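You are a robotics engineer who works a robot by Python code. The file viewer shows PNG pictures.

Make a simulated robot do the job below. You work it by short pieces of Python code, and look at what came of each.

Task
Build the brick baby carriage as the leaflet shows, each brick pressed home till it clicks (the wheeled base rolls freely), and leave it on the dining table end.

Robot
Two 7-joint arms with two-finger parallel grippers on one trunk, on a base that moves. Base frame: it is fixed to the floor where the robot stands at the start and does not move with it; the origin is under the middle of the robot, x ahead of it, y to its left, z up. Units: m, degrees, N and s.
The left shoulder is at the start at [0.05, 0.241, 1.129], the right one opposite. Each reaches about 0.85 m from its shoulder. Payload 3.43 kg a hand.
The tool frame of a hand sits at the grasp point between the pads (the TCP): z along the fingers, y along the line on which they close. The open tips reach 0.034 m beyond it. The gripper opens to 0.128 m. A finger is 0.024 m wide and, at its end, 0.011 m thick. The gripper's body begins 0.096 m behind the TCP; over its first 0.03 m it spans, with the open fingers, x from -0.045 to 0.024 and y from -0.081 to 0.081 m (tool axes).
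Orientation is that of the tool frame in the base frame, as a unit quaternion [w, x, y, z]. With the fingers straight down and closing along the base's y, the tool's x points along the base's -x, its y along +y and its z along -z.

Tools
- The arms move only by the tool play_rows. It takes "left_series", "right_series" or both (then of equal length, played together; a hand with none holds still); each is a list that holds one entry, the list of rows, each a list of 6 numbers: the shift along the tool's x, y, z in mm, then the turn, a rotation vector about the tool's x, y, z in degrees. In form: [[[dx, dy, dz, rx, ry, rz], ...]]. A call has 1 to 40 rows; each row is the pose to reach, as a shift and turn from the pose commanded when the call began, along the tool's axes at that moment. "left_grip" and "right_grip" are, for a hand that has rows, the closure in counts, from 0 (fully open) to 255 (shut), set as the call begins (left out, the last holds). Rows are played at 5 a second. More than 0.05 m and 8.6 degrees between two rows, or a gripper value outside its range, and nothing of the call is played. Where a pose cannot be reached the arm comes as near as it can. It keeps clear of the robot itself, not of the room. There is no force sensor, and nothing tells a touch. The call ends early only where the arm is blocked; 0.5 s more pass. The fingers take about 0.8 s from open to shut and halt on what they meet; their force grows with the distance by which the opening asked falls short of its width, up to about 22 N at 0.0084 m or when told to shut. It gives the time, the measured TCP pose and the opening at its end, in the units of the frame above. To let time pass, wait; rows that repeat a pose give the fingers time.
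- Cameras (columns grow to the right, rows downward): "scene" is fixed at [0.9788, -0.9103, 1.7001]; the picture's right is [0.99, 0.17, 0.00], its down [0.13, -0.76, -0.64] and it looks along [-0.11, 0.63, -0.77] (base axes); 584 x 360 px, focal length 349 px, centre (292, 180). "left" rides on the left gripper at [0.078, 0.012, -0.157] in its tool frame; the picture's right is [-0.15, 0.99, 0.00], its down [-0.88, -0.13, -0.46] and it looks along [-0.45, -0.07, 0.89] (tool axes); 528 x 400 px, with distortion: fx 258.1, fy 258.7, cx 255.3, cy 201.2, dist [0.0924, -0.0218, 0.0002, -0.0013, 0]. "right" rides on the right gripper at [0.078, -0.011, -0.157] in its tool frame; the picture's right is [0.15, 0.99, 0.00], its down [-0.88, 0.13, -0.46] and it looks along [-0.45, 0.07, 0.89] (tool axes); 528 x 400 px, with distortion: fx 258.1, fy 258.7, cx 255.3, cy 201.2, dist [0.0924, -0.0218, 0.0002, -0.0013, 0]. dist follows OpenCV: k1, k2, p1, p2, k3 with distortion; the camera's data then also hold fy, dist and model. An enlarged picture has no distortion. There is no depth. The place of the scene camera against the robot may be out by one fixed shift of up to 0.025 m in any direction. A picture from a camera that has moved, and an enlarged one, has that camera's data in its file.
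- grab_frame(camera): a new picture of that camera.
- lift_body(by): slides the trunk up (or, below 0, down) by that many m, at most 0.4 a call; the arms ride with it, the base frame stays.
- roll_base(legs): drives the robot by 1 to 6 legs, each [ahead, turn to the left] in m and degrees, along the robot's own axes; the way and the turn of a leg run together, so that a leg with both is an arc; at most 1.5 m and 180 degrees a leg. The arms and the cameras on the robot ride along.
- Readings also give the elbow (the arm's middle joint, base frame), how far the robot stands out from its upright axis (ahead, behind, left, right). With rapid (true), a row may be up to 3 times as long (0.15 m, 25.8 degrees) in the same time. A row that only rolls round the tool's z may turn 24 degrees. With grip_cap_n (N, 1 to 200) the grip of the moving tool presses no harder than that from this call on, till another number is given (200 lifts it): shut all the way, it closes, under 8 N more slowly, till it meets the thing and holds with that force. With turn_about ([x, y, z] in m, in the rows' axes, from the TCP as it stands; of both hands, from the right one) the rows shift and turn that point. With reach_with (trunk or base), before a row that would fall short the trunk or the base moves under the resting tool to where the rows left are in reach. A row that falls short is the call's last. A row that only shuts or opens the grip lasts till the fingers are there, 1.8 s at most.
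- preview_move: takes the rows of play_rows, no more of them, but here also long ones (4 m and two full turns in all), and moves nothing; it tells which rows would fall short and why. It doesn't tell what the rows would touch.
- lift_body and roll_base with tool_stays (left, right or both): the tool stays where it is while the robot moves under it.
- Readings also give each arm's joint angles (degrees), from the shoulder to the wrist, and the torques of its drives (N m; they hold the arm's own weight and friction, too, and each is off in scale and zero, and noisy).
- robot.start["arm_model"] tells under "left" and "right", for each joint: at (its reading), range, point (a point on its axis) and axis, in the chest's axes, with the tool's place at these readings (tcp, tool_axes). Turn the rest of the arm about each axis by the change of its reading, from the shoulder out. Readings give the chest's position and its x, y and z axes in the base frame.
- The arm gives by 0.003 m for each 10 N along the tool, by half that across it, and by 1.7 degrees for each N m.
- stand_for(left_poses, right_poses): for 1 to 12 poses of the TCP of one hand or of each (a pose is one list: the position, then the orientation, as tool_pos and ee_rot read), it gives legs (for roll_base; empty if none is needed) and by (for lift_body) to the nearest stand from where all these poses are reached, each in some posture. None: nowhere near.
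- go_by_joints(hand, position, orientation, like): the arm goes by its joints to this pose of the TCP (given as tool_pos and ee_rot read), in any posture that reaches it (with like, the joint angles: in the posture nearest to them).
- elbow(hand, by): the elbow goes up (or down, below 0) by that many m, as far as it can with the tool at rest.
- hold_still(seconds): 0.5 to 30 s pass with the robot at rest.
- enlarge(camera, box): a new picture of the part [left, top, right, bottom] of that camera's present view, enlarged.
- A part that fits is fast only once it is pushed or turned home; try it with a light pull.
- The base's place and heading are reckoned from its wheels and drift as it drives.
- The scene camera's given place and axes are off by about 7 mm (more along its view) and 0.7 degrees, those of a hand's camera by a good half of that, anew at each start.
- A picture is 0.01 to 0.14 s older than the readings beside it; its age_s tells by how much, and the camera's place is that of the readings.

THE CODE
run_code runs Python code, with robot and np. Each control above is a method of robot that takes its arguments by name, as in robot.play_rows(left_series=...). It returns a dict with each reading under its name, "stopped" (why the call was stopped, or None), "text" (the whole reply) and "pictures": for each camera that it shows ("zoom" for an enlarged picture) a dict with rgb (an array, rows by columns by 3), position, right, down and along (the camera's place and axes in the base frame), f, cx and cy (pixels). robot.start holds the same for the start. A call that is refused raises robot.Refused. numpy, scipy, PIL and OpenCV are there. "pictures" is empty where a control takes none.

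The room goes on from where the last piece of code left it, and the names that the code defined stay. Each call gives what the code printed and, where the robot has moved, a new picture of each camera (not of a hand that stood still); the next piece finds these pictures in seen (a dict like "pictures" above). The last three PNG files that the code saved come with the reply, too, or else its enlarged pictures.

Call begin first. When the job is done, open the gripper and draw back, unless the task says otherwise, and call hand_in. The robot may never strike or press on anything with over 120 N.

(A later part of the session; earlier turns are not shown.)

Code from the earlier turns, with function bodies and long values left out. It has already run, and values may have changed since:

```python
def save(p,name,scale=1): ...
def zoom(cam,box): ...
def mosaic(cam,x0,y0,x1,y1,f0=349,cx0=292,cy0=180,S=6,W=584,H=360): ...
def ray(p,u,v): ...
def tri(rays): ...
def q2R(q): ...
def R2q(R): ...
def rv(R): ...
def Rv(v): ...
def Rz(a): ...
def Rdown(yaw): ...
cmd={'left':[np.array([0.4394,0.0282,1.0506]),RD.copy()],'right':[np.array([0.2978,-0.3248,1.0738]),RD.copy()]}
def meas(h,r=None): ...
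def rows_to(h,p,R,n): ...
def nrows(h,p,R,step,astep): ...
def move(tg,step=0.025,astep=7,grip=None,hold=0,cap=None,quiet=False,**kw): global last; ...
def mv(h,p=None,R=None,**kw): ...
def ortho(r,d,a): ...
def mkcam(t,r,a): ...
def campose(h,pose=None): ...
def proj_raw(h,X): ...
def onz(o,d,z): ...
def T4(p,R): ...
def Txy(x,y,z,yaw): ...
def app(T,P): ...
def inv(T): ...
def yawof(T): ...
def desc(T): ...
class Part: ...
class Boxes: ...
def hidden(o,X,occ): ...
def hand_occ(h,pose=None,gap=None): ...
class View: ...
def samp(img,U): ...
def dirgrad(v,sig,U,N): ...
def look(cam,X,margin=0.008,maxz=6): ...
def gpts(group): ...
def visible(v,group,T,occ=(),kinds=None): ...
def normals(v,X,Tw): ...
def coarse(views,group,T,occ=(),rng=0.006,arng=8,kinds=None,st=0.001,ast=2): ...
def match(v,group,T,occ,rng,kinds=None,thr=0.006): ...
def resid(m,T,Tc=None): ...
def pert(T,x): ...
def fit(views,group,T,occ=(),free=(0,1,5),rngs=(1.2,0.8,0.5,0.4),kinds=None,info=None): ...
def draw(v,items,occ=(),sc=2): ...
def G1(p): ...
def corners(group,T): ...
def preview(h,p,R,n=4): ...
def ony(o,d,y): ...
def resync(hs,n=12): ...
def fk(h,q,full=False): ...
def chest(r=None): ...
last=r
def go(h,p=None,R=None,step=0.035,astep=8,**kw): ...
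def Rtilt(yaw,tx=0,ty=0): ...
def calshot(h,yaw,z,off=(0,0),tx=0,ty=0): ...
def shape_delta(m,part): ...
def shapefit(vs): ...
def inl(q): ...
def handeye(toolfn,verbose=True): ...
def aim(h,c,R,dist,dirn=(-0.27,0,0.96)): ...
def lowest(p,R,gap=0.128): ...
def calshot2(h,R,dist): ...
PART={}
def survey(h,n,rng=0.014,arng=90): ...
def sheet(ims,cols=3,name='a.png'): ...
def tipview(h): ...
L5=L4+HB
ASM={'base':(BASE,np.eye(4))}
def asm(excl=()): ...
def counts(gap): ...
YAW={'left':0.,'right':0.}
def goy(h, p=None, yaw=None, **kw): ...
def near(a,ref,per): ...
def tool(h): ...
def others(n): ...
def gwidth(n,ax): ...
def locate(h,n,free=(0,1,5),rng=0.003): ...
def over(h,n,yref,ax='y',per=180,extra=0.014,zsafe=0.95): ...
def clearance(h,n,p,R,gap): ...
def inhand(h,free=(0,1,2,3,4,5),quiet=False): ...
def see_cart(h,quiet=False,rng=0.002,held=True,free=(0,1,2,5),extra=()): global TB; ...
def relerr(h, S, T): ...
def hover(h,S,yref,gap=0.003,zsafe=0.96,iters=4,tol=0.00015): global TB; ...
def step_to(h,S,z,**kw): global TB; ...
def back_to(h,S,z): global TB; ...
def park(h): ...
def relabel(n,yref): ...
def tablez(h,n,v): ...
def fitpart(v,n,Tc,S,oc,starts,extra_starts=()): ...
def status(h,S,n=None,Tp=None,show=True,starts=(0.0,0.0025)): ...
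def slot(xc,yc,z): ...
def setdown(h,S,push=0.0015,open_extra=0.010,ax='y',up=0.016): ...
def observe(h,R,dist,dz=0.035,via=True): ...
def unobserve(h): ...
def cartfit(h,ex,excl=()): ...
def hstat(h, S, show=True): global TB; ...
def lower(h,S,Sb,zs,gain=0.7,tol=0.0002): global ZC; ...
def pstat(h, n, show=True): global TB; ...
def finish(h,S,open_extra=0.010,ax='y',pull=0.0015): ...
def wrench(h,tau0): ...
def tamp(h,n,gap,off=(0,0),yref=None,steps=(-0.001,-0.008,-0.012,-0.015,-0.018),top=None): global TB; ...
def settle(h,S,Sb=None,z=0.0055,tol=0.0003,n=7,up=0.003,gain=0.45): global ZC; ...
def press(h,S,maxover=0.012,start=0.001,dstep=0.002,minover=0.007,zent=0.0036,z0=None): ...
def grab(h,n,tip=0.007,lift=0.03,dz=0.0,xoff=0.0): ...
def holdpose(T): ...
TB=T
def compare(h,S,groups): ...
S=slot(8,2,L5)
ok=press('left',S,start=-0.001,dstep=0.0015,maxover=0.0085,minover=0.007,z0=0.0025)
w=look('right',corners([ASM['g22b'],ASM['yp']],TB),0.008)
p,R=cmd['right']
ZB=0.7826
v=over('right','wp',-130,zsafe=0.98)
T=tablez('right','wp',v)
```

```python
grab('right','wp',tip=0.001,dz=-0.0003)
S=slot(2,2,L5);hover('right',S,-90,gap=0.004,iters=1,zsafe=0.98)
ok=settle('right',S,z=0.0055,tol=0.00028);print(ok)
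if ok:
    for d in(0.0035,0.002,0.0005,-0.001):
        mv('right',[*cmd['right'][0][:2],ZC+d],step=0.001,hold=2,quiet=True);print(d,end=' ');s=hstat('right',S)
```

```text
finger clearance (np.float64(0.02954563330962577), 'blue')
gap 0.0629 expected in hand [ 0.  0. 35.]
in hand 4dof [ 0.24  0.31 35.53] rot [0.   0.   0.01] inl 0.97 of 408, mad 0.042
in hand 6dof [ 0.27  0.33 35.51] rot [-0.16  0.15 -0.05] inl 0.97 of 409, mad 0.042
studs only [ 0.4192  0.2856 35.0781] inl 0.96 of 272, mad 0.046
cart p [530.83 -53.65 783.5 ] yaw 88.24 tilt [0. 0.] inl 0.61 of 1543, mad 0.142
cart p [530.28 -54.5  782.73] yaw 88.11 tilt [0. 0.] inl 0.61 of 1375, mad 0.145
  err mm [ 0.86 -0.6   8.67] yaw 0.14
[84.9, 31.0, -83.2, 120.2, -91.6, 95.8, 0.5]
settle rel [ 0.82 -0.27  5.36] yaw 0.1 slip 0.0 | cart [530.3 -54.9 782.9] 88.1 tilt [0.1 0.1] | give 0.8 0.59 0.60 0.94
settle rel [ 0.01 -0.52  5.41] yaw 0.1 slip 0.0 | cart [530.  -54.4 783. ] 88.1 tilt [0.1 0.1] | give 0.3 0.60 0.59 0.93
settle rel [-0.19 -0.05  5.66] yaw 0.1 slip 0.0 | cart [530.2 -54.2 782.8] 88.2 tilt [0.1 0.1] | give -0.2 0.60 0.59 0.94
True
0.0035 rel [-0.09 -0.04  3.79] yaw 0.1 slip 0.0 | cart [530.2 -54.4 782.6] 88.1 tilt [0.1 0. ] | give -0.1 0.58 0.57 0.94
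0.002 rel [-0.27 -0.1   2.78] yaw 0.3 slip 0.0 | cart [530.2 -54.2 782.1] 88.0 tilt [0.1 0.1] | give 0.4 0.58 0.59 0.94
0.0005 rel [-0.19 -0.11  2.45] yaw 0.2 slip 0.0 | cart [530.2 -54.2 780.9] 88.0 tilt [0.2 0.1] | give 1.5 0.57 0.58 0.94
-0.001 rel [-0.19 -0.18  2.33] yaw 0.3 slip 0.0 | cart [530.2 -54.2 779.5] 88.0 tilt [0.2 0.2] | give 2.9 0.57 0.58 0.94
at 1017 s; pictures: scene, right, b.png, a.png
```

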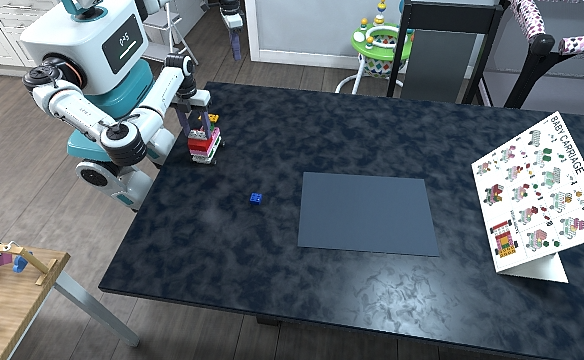

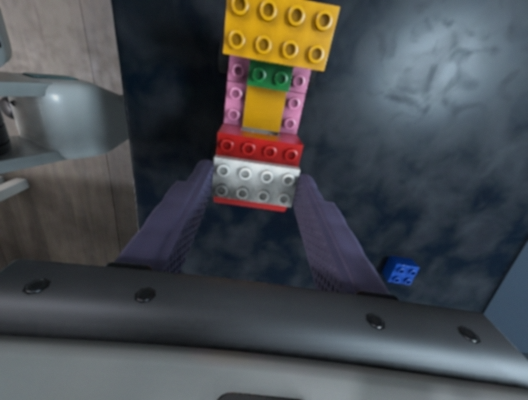

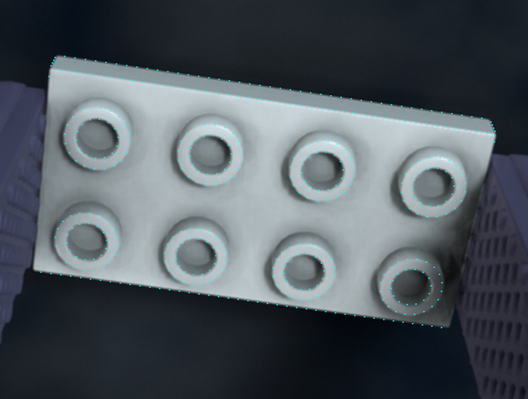

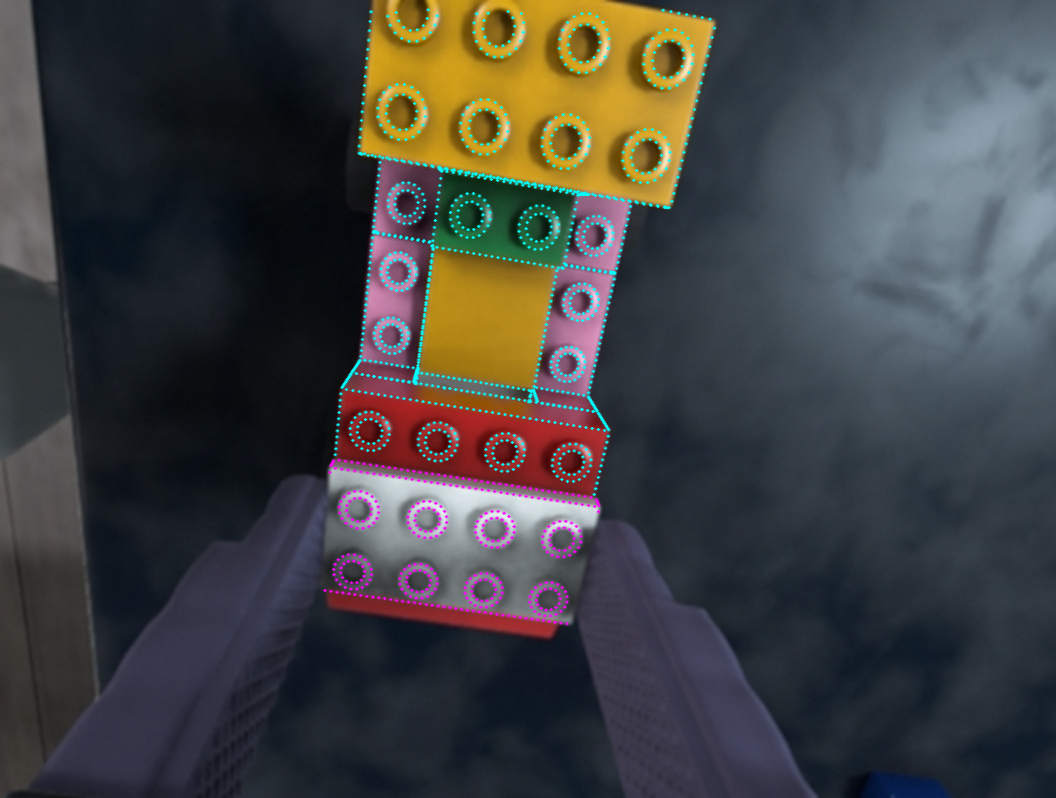

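```python
mv('right',[*cmd['right'][0][:2],ZC+0.002],step=0.001,hold=1,quiet=True)
setdown('right',S,push=0,up=0.022)
s=tamp('right','wp',0.038,steps=(0.0005,-0.005,-0.009,-0.013,-0.017,-0.021))
```

```text
wp 0: tips 2.94 (2.85) give 2.4 F [ 0.  2. -6.] tilt [0.3 0.2] xy [529.9 -53.2] 0.55
  wp -5: tips 2.73 (2.49) give 6.8 F [  2.   0. -16.] tilt [0.4 0.3] xy [529.9 -53.3] 0.56
  wp -9: tips -0.27 (-0.51) give 8.6 F [  2.   1. -18.] tilt [0.4 0.3] xy [529.8 -53.2] 0.53
  wp -13: tips -0.22 (-0.63) give 13.3 F [  0.   1. -26.] tilt [0.4 0.5] xy [529.8 -53.3] 0.54
  wp -17: tips -0.26 (-0.67) give 17.2 F [  1.   1. -35.] tilt [0.4 0.5] xy [529.8 -53.3] 0.53
  wp -21: tips -0.27 (-0.73) give 21.2 F [  2.   2. -43.] tilt [0.4 0.5] xy [529.8 -53.3] 0.51
after wp z -0.32 0.74 | free [-0.   -0.17 -0.62] [ 0.3 -0.6  0.3] 0.96 | cart [529.8 -52.9 783.7] 88.2 tilt [0.3 0.1] 0.58 | give -0.7
at 1033 s; pictures: scene, right, a.png
```

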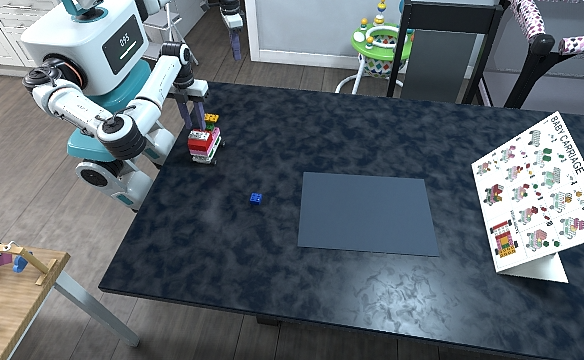

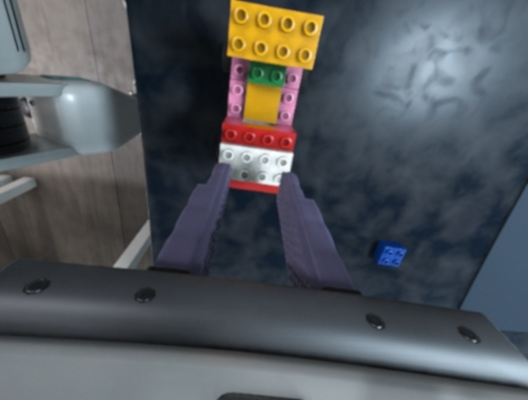

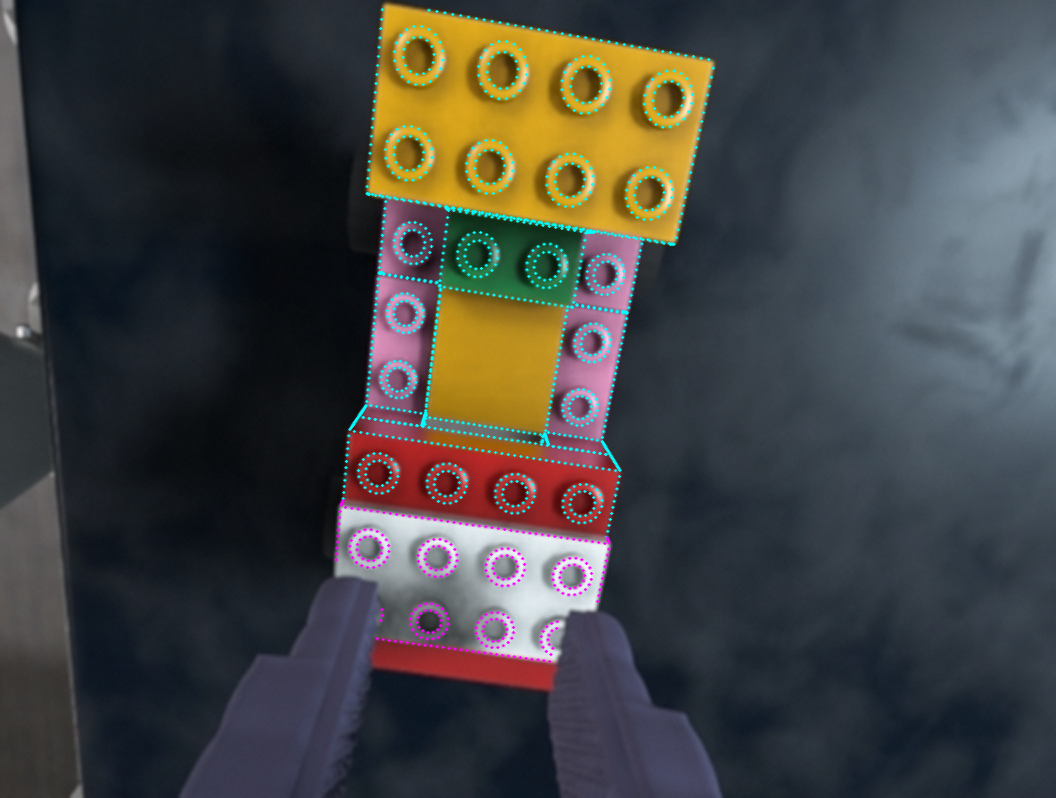

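```python
TB[2,3]=ZB
goy('right',[*cmd['right'][0][:2],1.0]);park('right')
goy('left',[0.58,0.22,1.0],60,grip=0)
v,T=observe('left',Rtilt(52,0,80),0.34,dz=0.065)
save(v.rgb,'a.png',2)
for i,xs in enumerate(((0.02,0.08),(-0.064,0.0))):
    X=app(T,np.array([[x,y,z] for x in xs for y in(-0.032,0.0) for z in(0.045,0.102)]));w=look('left',X,0.002);save(w.rgb,'bc'[i]+'.png',2)
```

```text
[0.6406 0.0738 0.8903] lowest 0.8282232983218312
cart p [530.07 -53.07 781.07] yaw 88.70 tilt [0. 0.] inl 0.42 of 3123, mad 0.225
p [529.88 -52.58 780.77] yaw 88.42 tilt [-0.02 -0.39] inl 0.47 of 3121, mad 0.205
   g24a dz -0.45 inl 0.47 of 66, mad 0.227
   g24b dz 0.07 inl 0.65 of 98, mad 0.090
   w44a dz -0.32 inl 0.72 of 92, mad 0.140
   w44b dz -0.15 inl 0.74 of 180, mad 0.126
   w22 dz 0.26 inl 0.36 of 92, mad 0.311
   p14a dz 0.08 inl 0.57 of 194, mad 0.165
   p24a dz 0.18 inl 0.62 of 241, mad 0.107
   p24b dz 0.11 inl 0.71 of 68, mad 0.114
   tile dz -0.35 inl 0.75 of 60, mad 0.095
   r12a dz 0.41 inl 0.62 of 93, mad 0.133
   r24b dz 0.24 inl 0.56 of 68, mad 0.124
   g22a dz 0.31 inl 0.69 of 91, mad 0.098
   slope dz 0.02 inl 0.35 of 43, mad 0.333
   r24a dz -0.03 inl 0.46 of 298, mad 0.212
   g22b dz -0.23 inl 0.47 of 91, mad 0.225
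   yp dz 0.00 inl 0.59 of 435, mad 0.149
   wp dz -0.08 inl 0.55 of 402, mad 0.169
at 1042 s; pictures: scene, right, left, a.png, b.png, c.png
```

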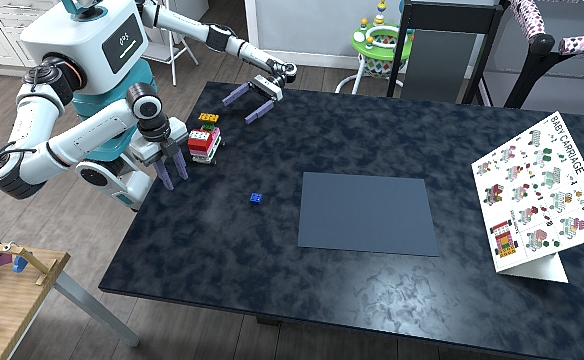

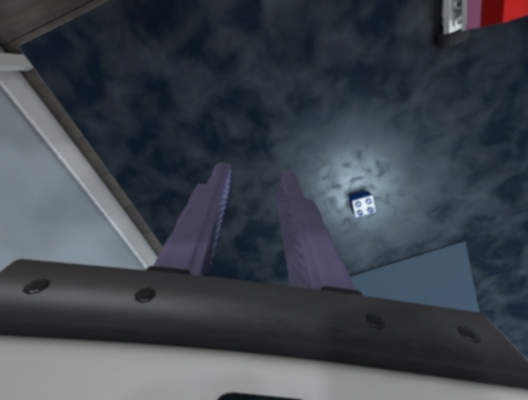

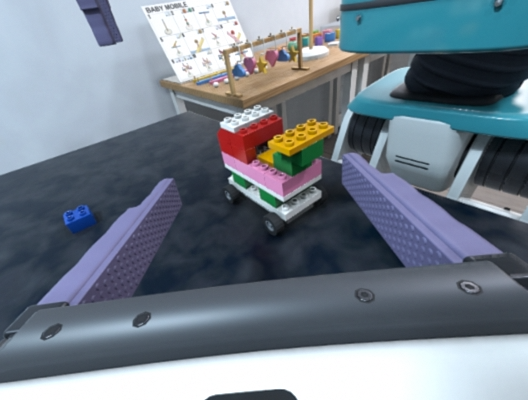

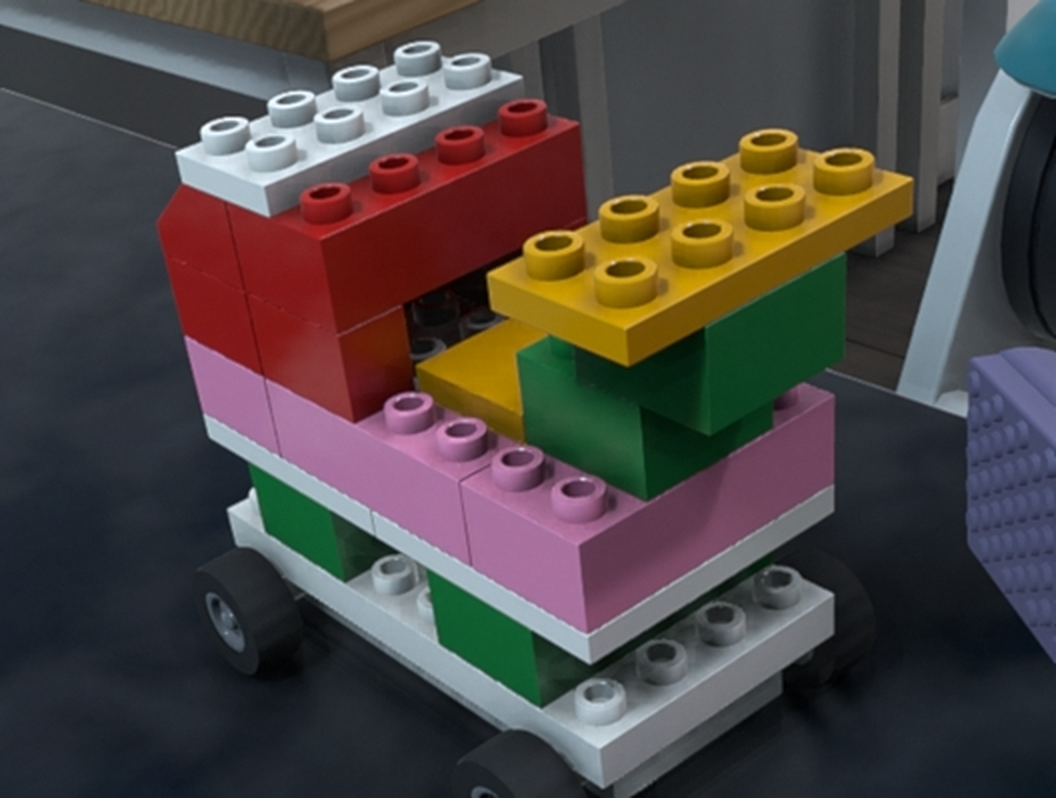

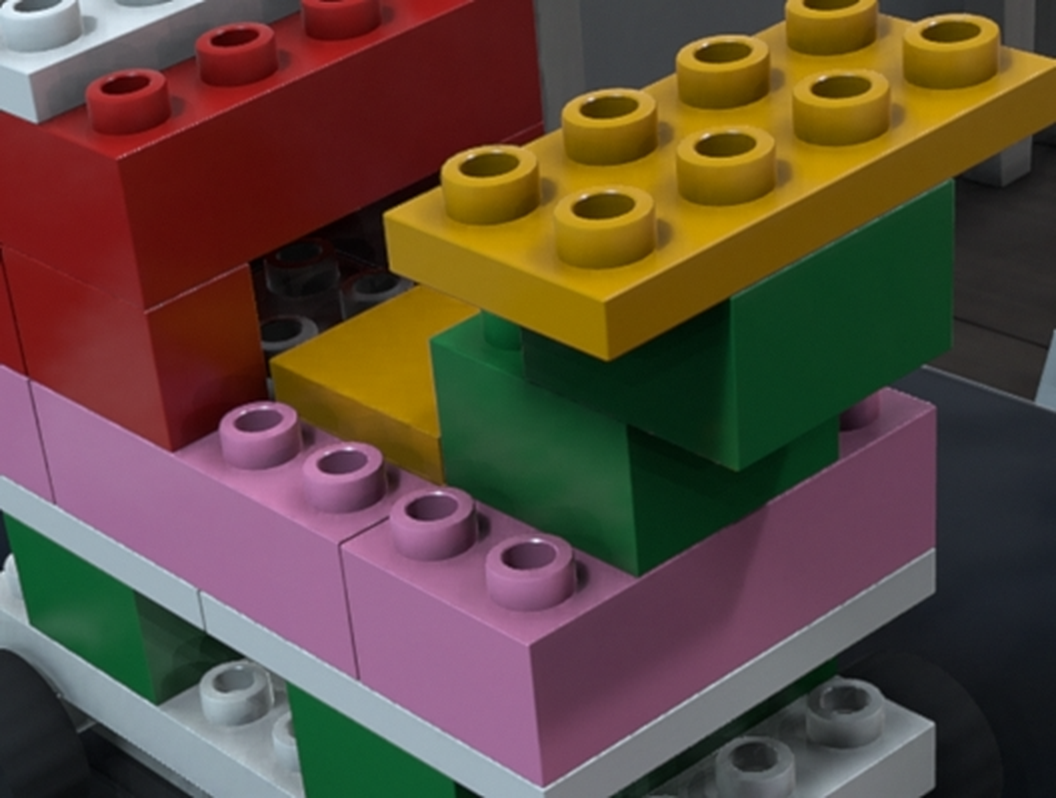

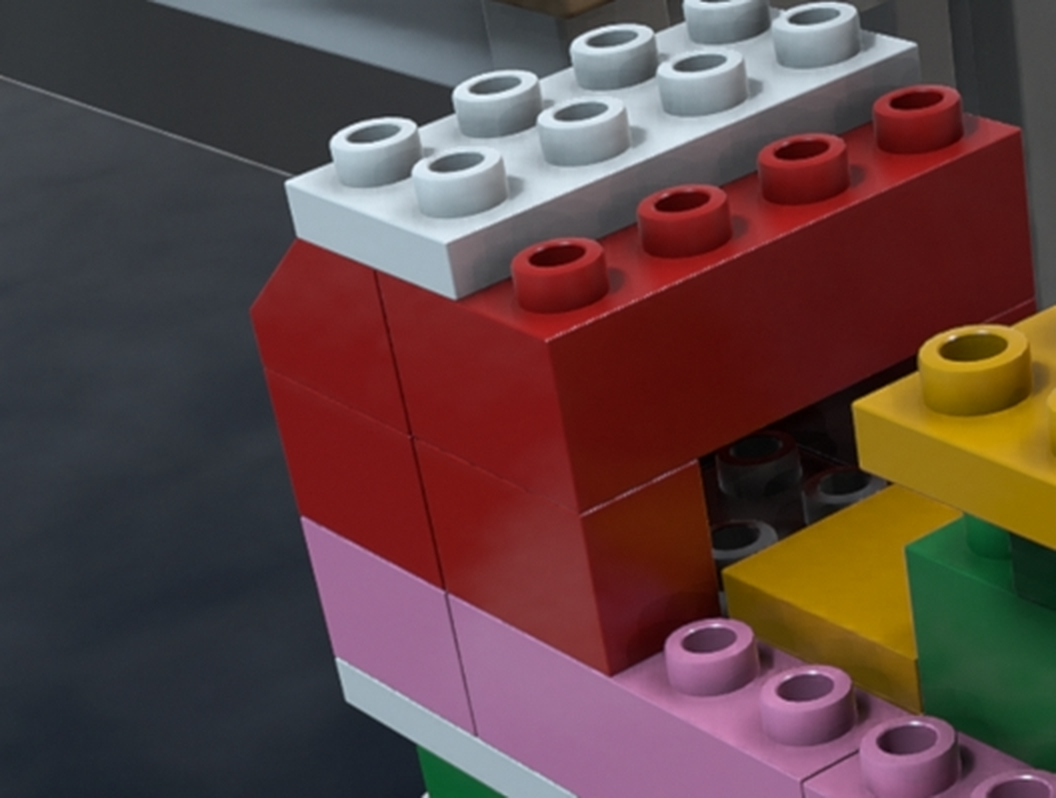

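```python
unobserve('left');park('left')
goy('right',[0.52,-0.3,1.0],-90,grip=0)
done=False
for yw in(-122,-115,-108):
    R=Rtilt(yw,0,72);p=aim('right',TB[:3,3]+[0,0,0.06],R,0.33)
    t=preview('right',p+[0,0,0.06],R,12)
    if 'every row' in t:
        v,T=observe('right',R,0.33,dz=0.06);done=True;break
    print(yw,t)
if done:
    w=look('right',corners(asm(),T),0.012);save(w.rgb,'a.png',2)
    X=app(T,np.array([[x,y,z] for x in(-0.064,0.0) for y in(0.032,-0.02) for z in(0.02,0.102)]));w=look('right',X,0.002);save(w.rgb,'b.png',2)
```

```text
-122 right hand would fall short: row 9, 10, 11, 12 (row 9: joint 4 at its end (1 is at the shoulder); short by 0.013 m and 6.0 degrees; the last pose is in reach with the trunk moved by 0.05 m; with reach_with the robot looks for a place from which the rows are in reach)
[ 0.4736 -0.1947  0.9062] lowest 0.8597742833062422
cart p [530.76 -51.93 780.04] yaw 88.47 tilt [0. 0.] inl 0.39 of 2942, mad 0.246
p [530.82 -52.11 780.05] yaw 88.39 tilt [-0.07  0.09] inl 0.40 of 2941, mad 0.242
   g24a dz 0.72 inl 0.51 of 108, mad 0.183
   g24b dz -1.23 inl 0.47 of 66, mad 0.236
   w44a dz -0.10 inl 0.64 of 180, mad 0.112
   w44b dz -1.18 inl 0.46 of 92, mad 0.356
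   p14b dz -0.15 inl 0.54 of 127, mad 0.143
   p24a dz 0.21 inl 0.31 of 144, mad 0.287
   p24b dz 0.18 inl 0.79 of 162, mad 0.111
   r12b dz 0.16 inl 0.47 of 66, mad 0.107
   r24b dz 0.37 inl 0.44 of 162, mad 0.200
   g22a dz 0.25 inl 0.35 of 127, mad 0.275
   slope dz -0.46 inl 0.30 of 127, mad 0.318
   r24a dz 0.30 inl 0.27 of 196, mad 0.295
   g22b dz 0.15 inl 0.40 of 75, mad 0.221
   yp dz -0.02 inl 0.47 of 442, mad 0.212
   wp dz -0.05 inl 0.50 of 439, mad 0.178
at 1052 s; pictures: scene, right, left, a.png, b.png
```

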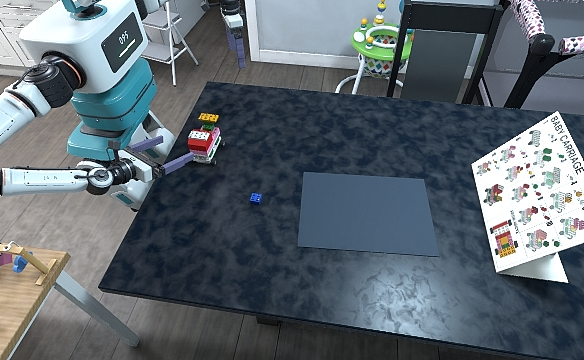

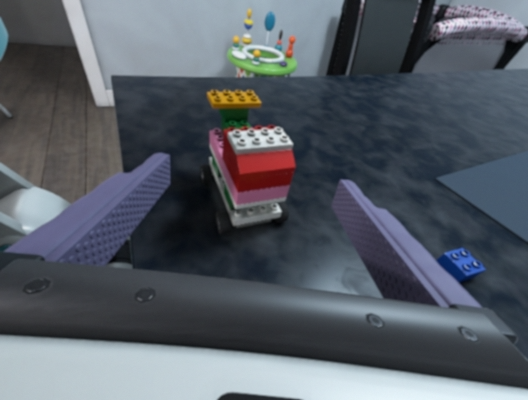

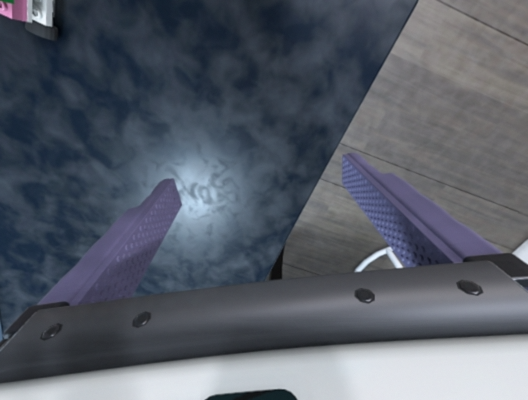

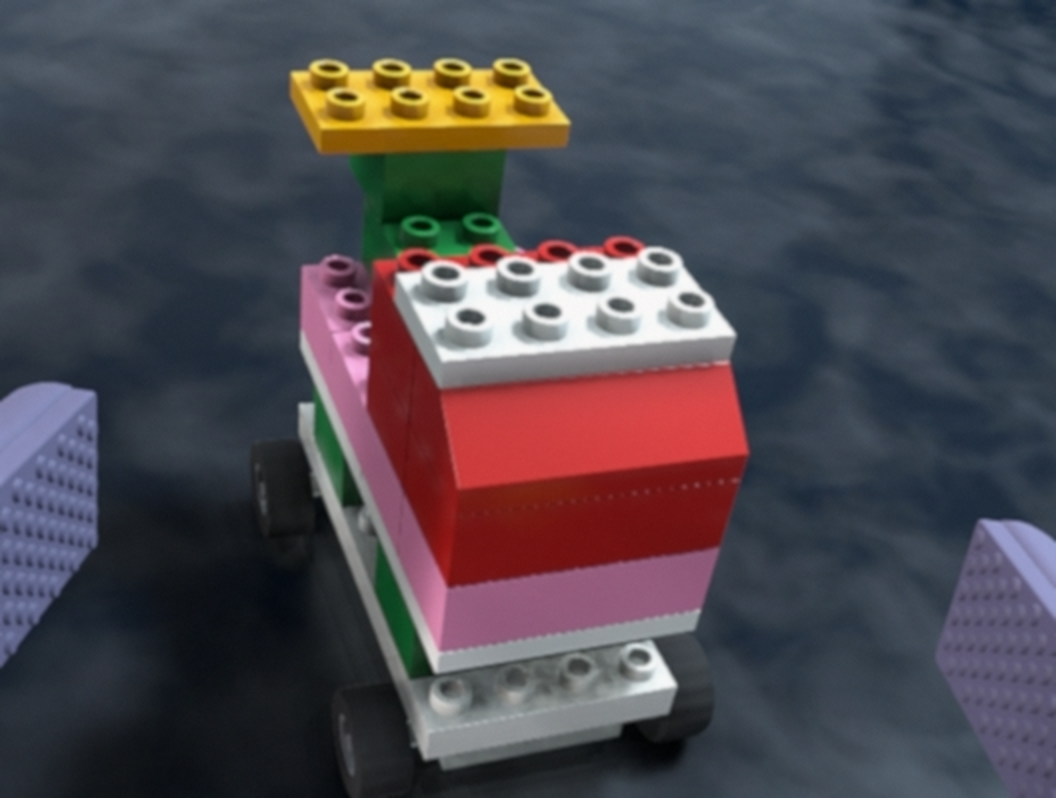

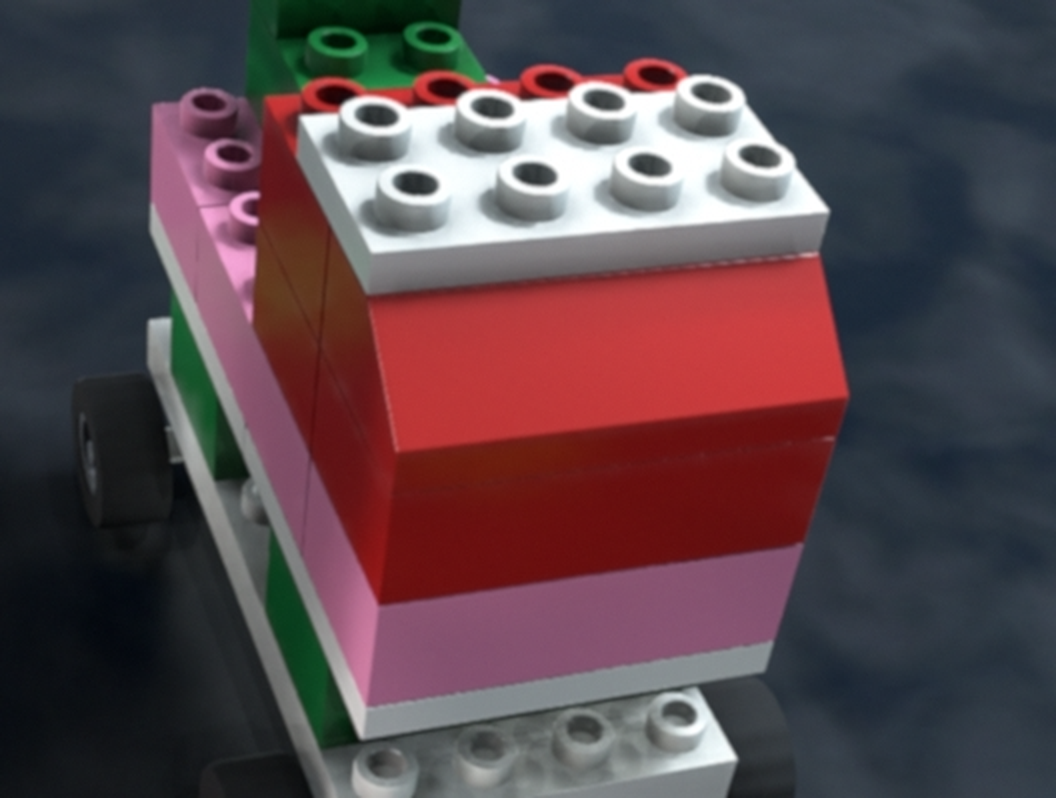

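```python
unobserve('right');park('right')
move({'left':(None,None),'right':(None,None)},grip=0,hold=3)
a=zoom('scene',[160,105,257,172])['rgb'];robot.hold_still(seconds=3);b=zoom('scene',[160,105,257,172])['rgb']
print(np.abs(a.astype(int)-b).mean());save(b,'a.png',1.5)
```

```text
left cmd [0.58 0.27 1.  ] err mm [ 0.7  1.4 -0.6] rot [-0.33 -0.09  0.02] gap 0.1274
right cmd [ 0.58 -0.36  1.  ] err mm [-1.2 -0.2 -0.4] rot [-0.08  0.14 -0.02] gap 0.1279
0.9164320142059869
at 1062 s; pictures: scene, right, a.png
```

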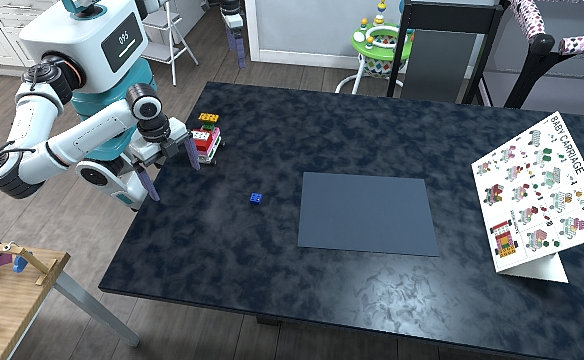

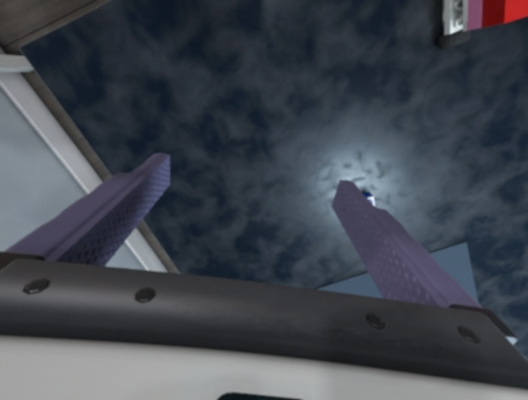

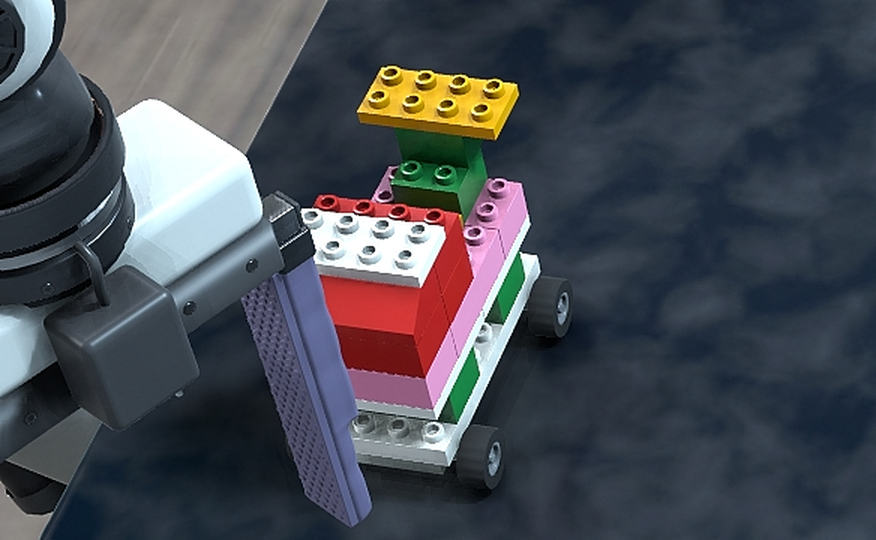

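Request:
hand_in()

```text
Handed in.
```

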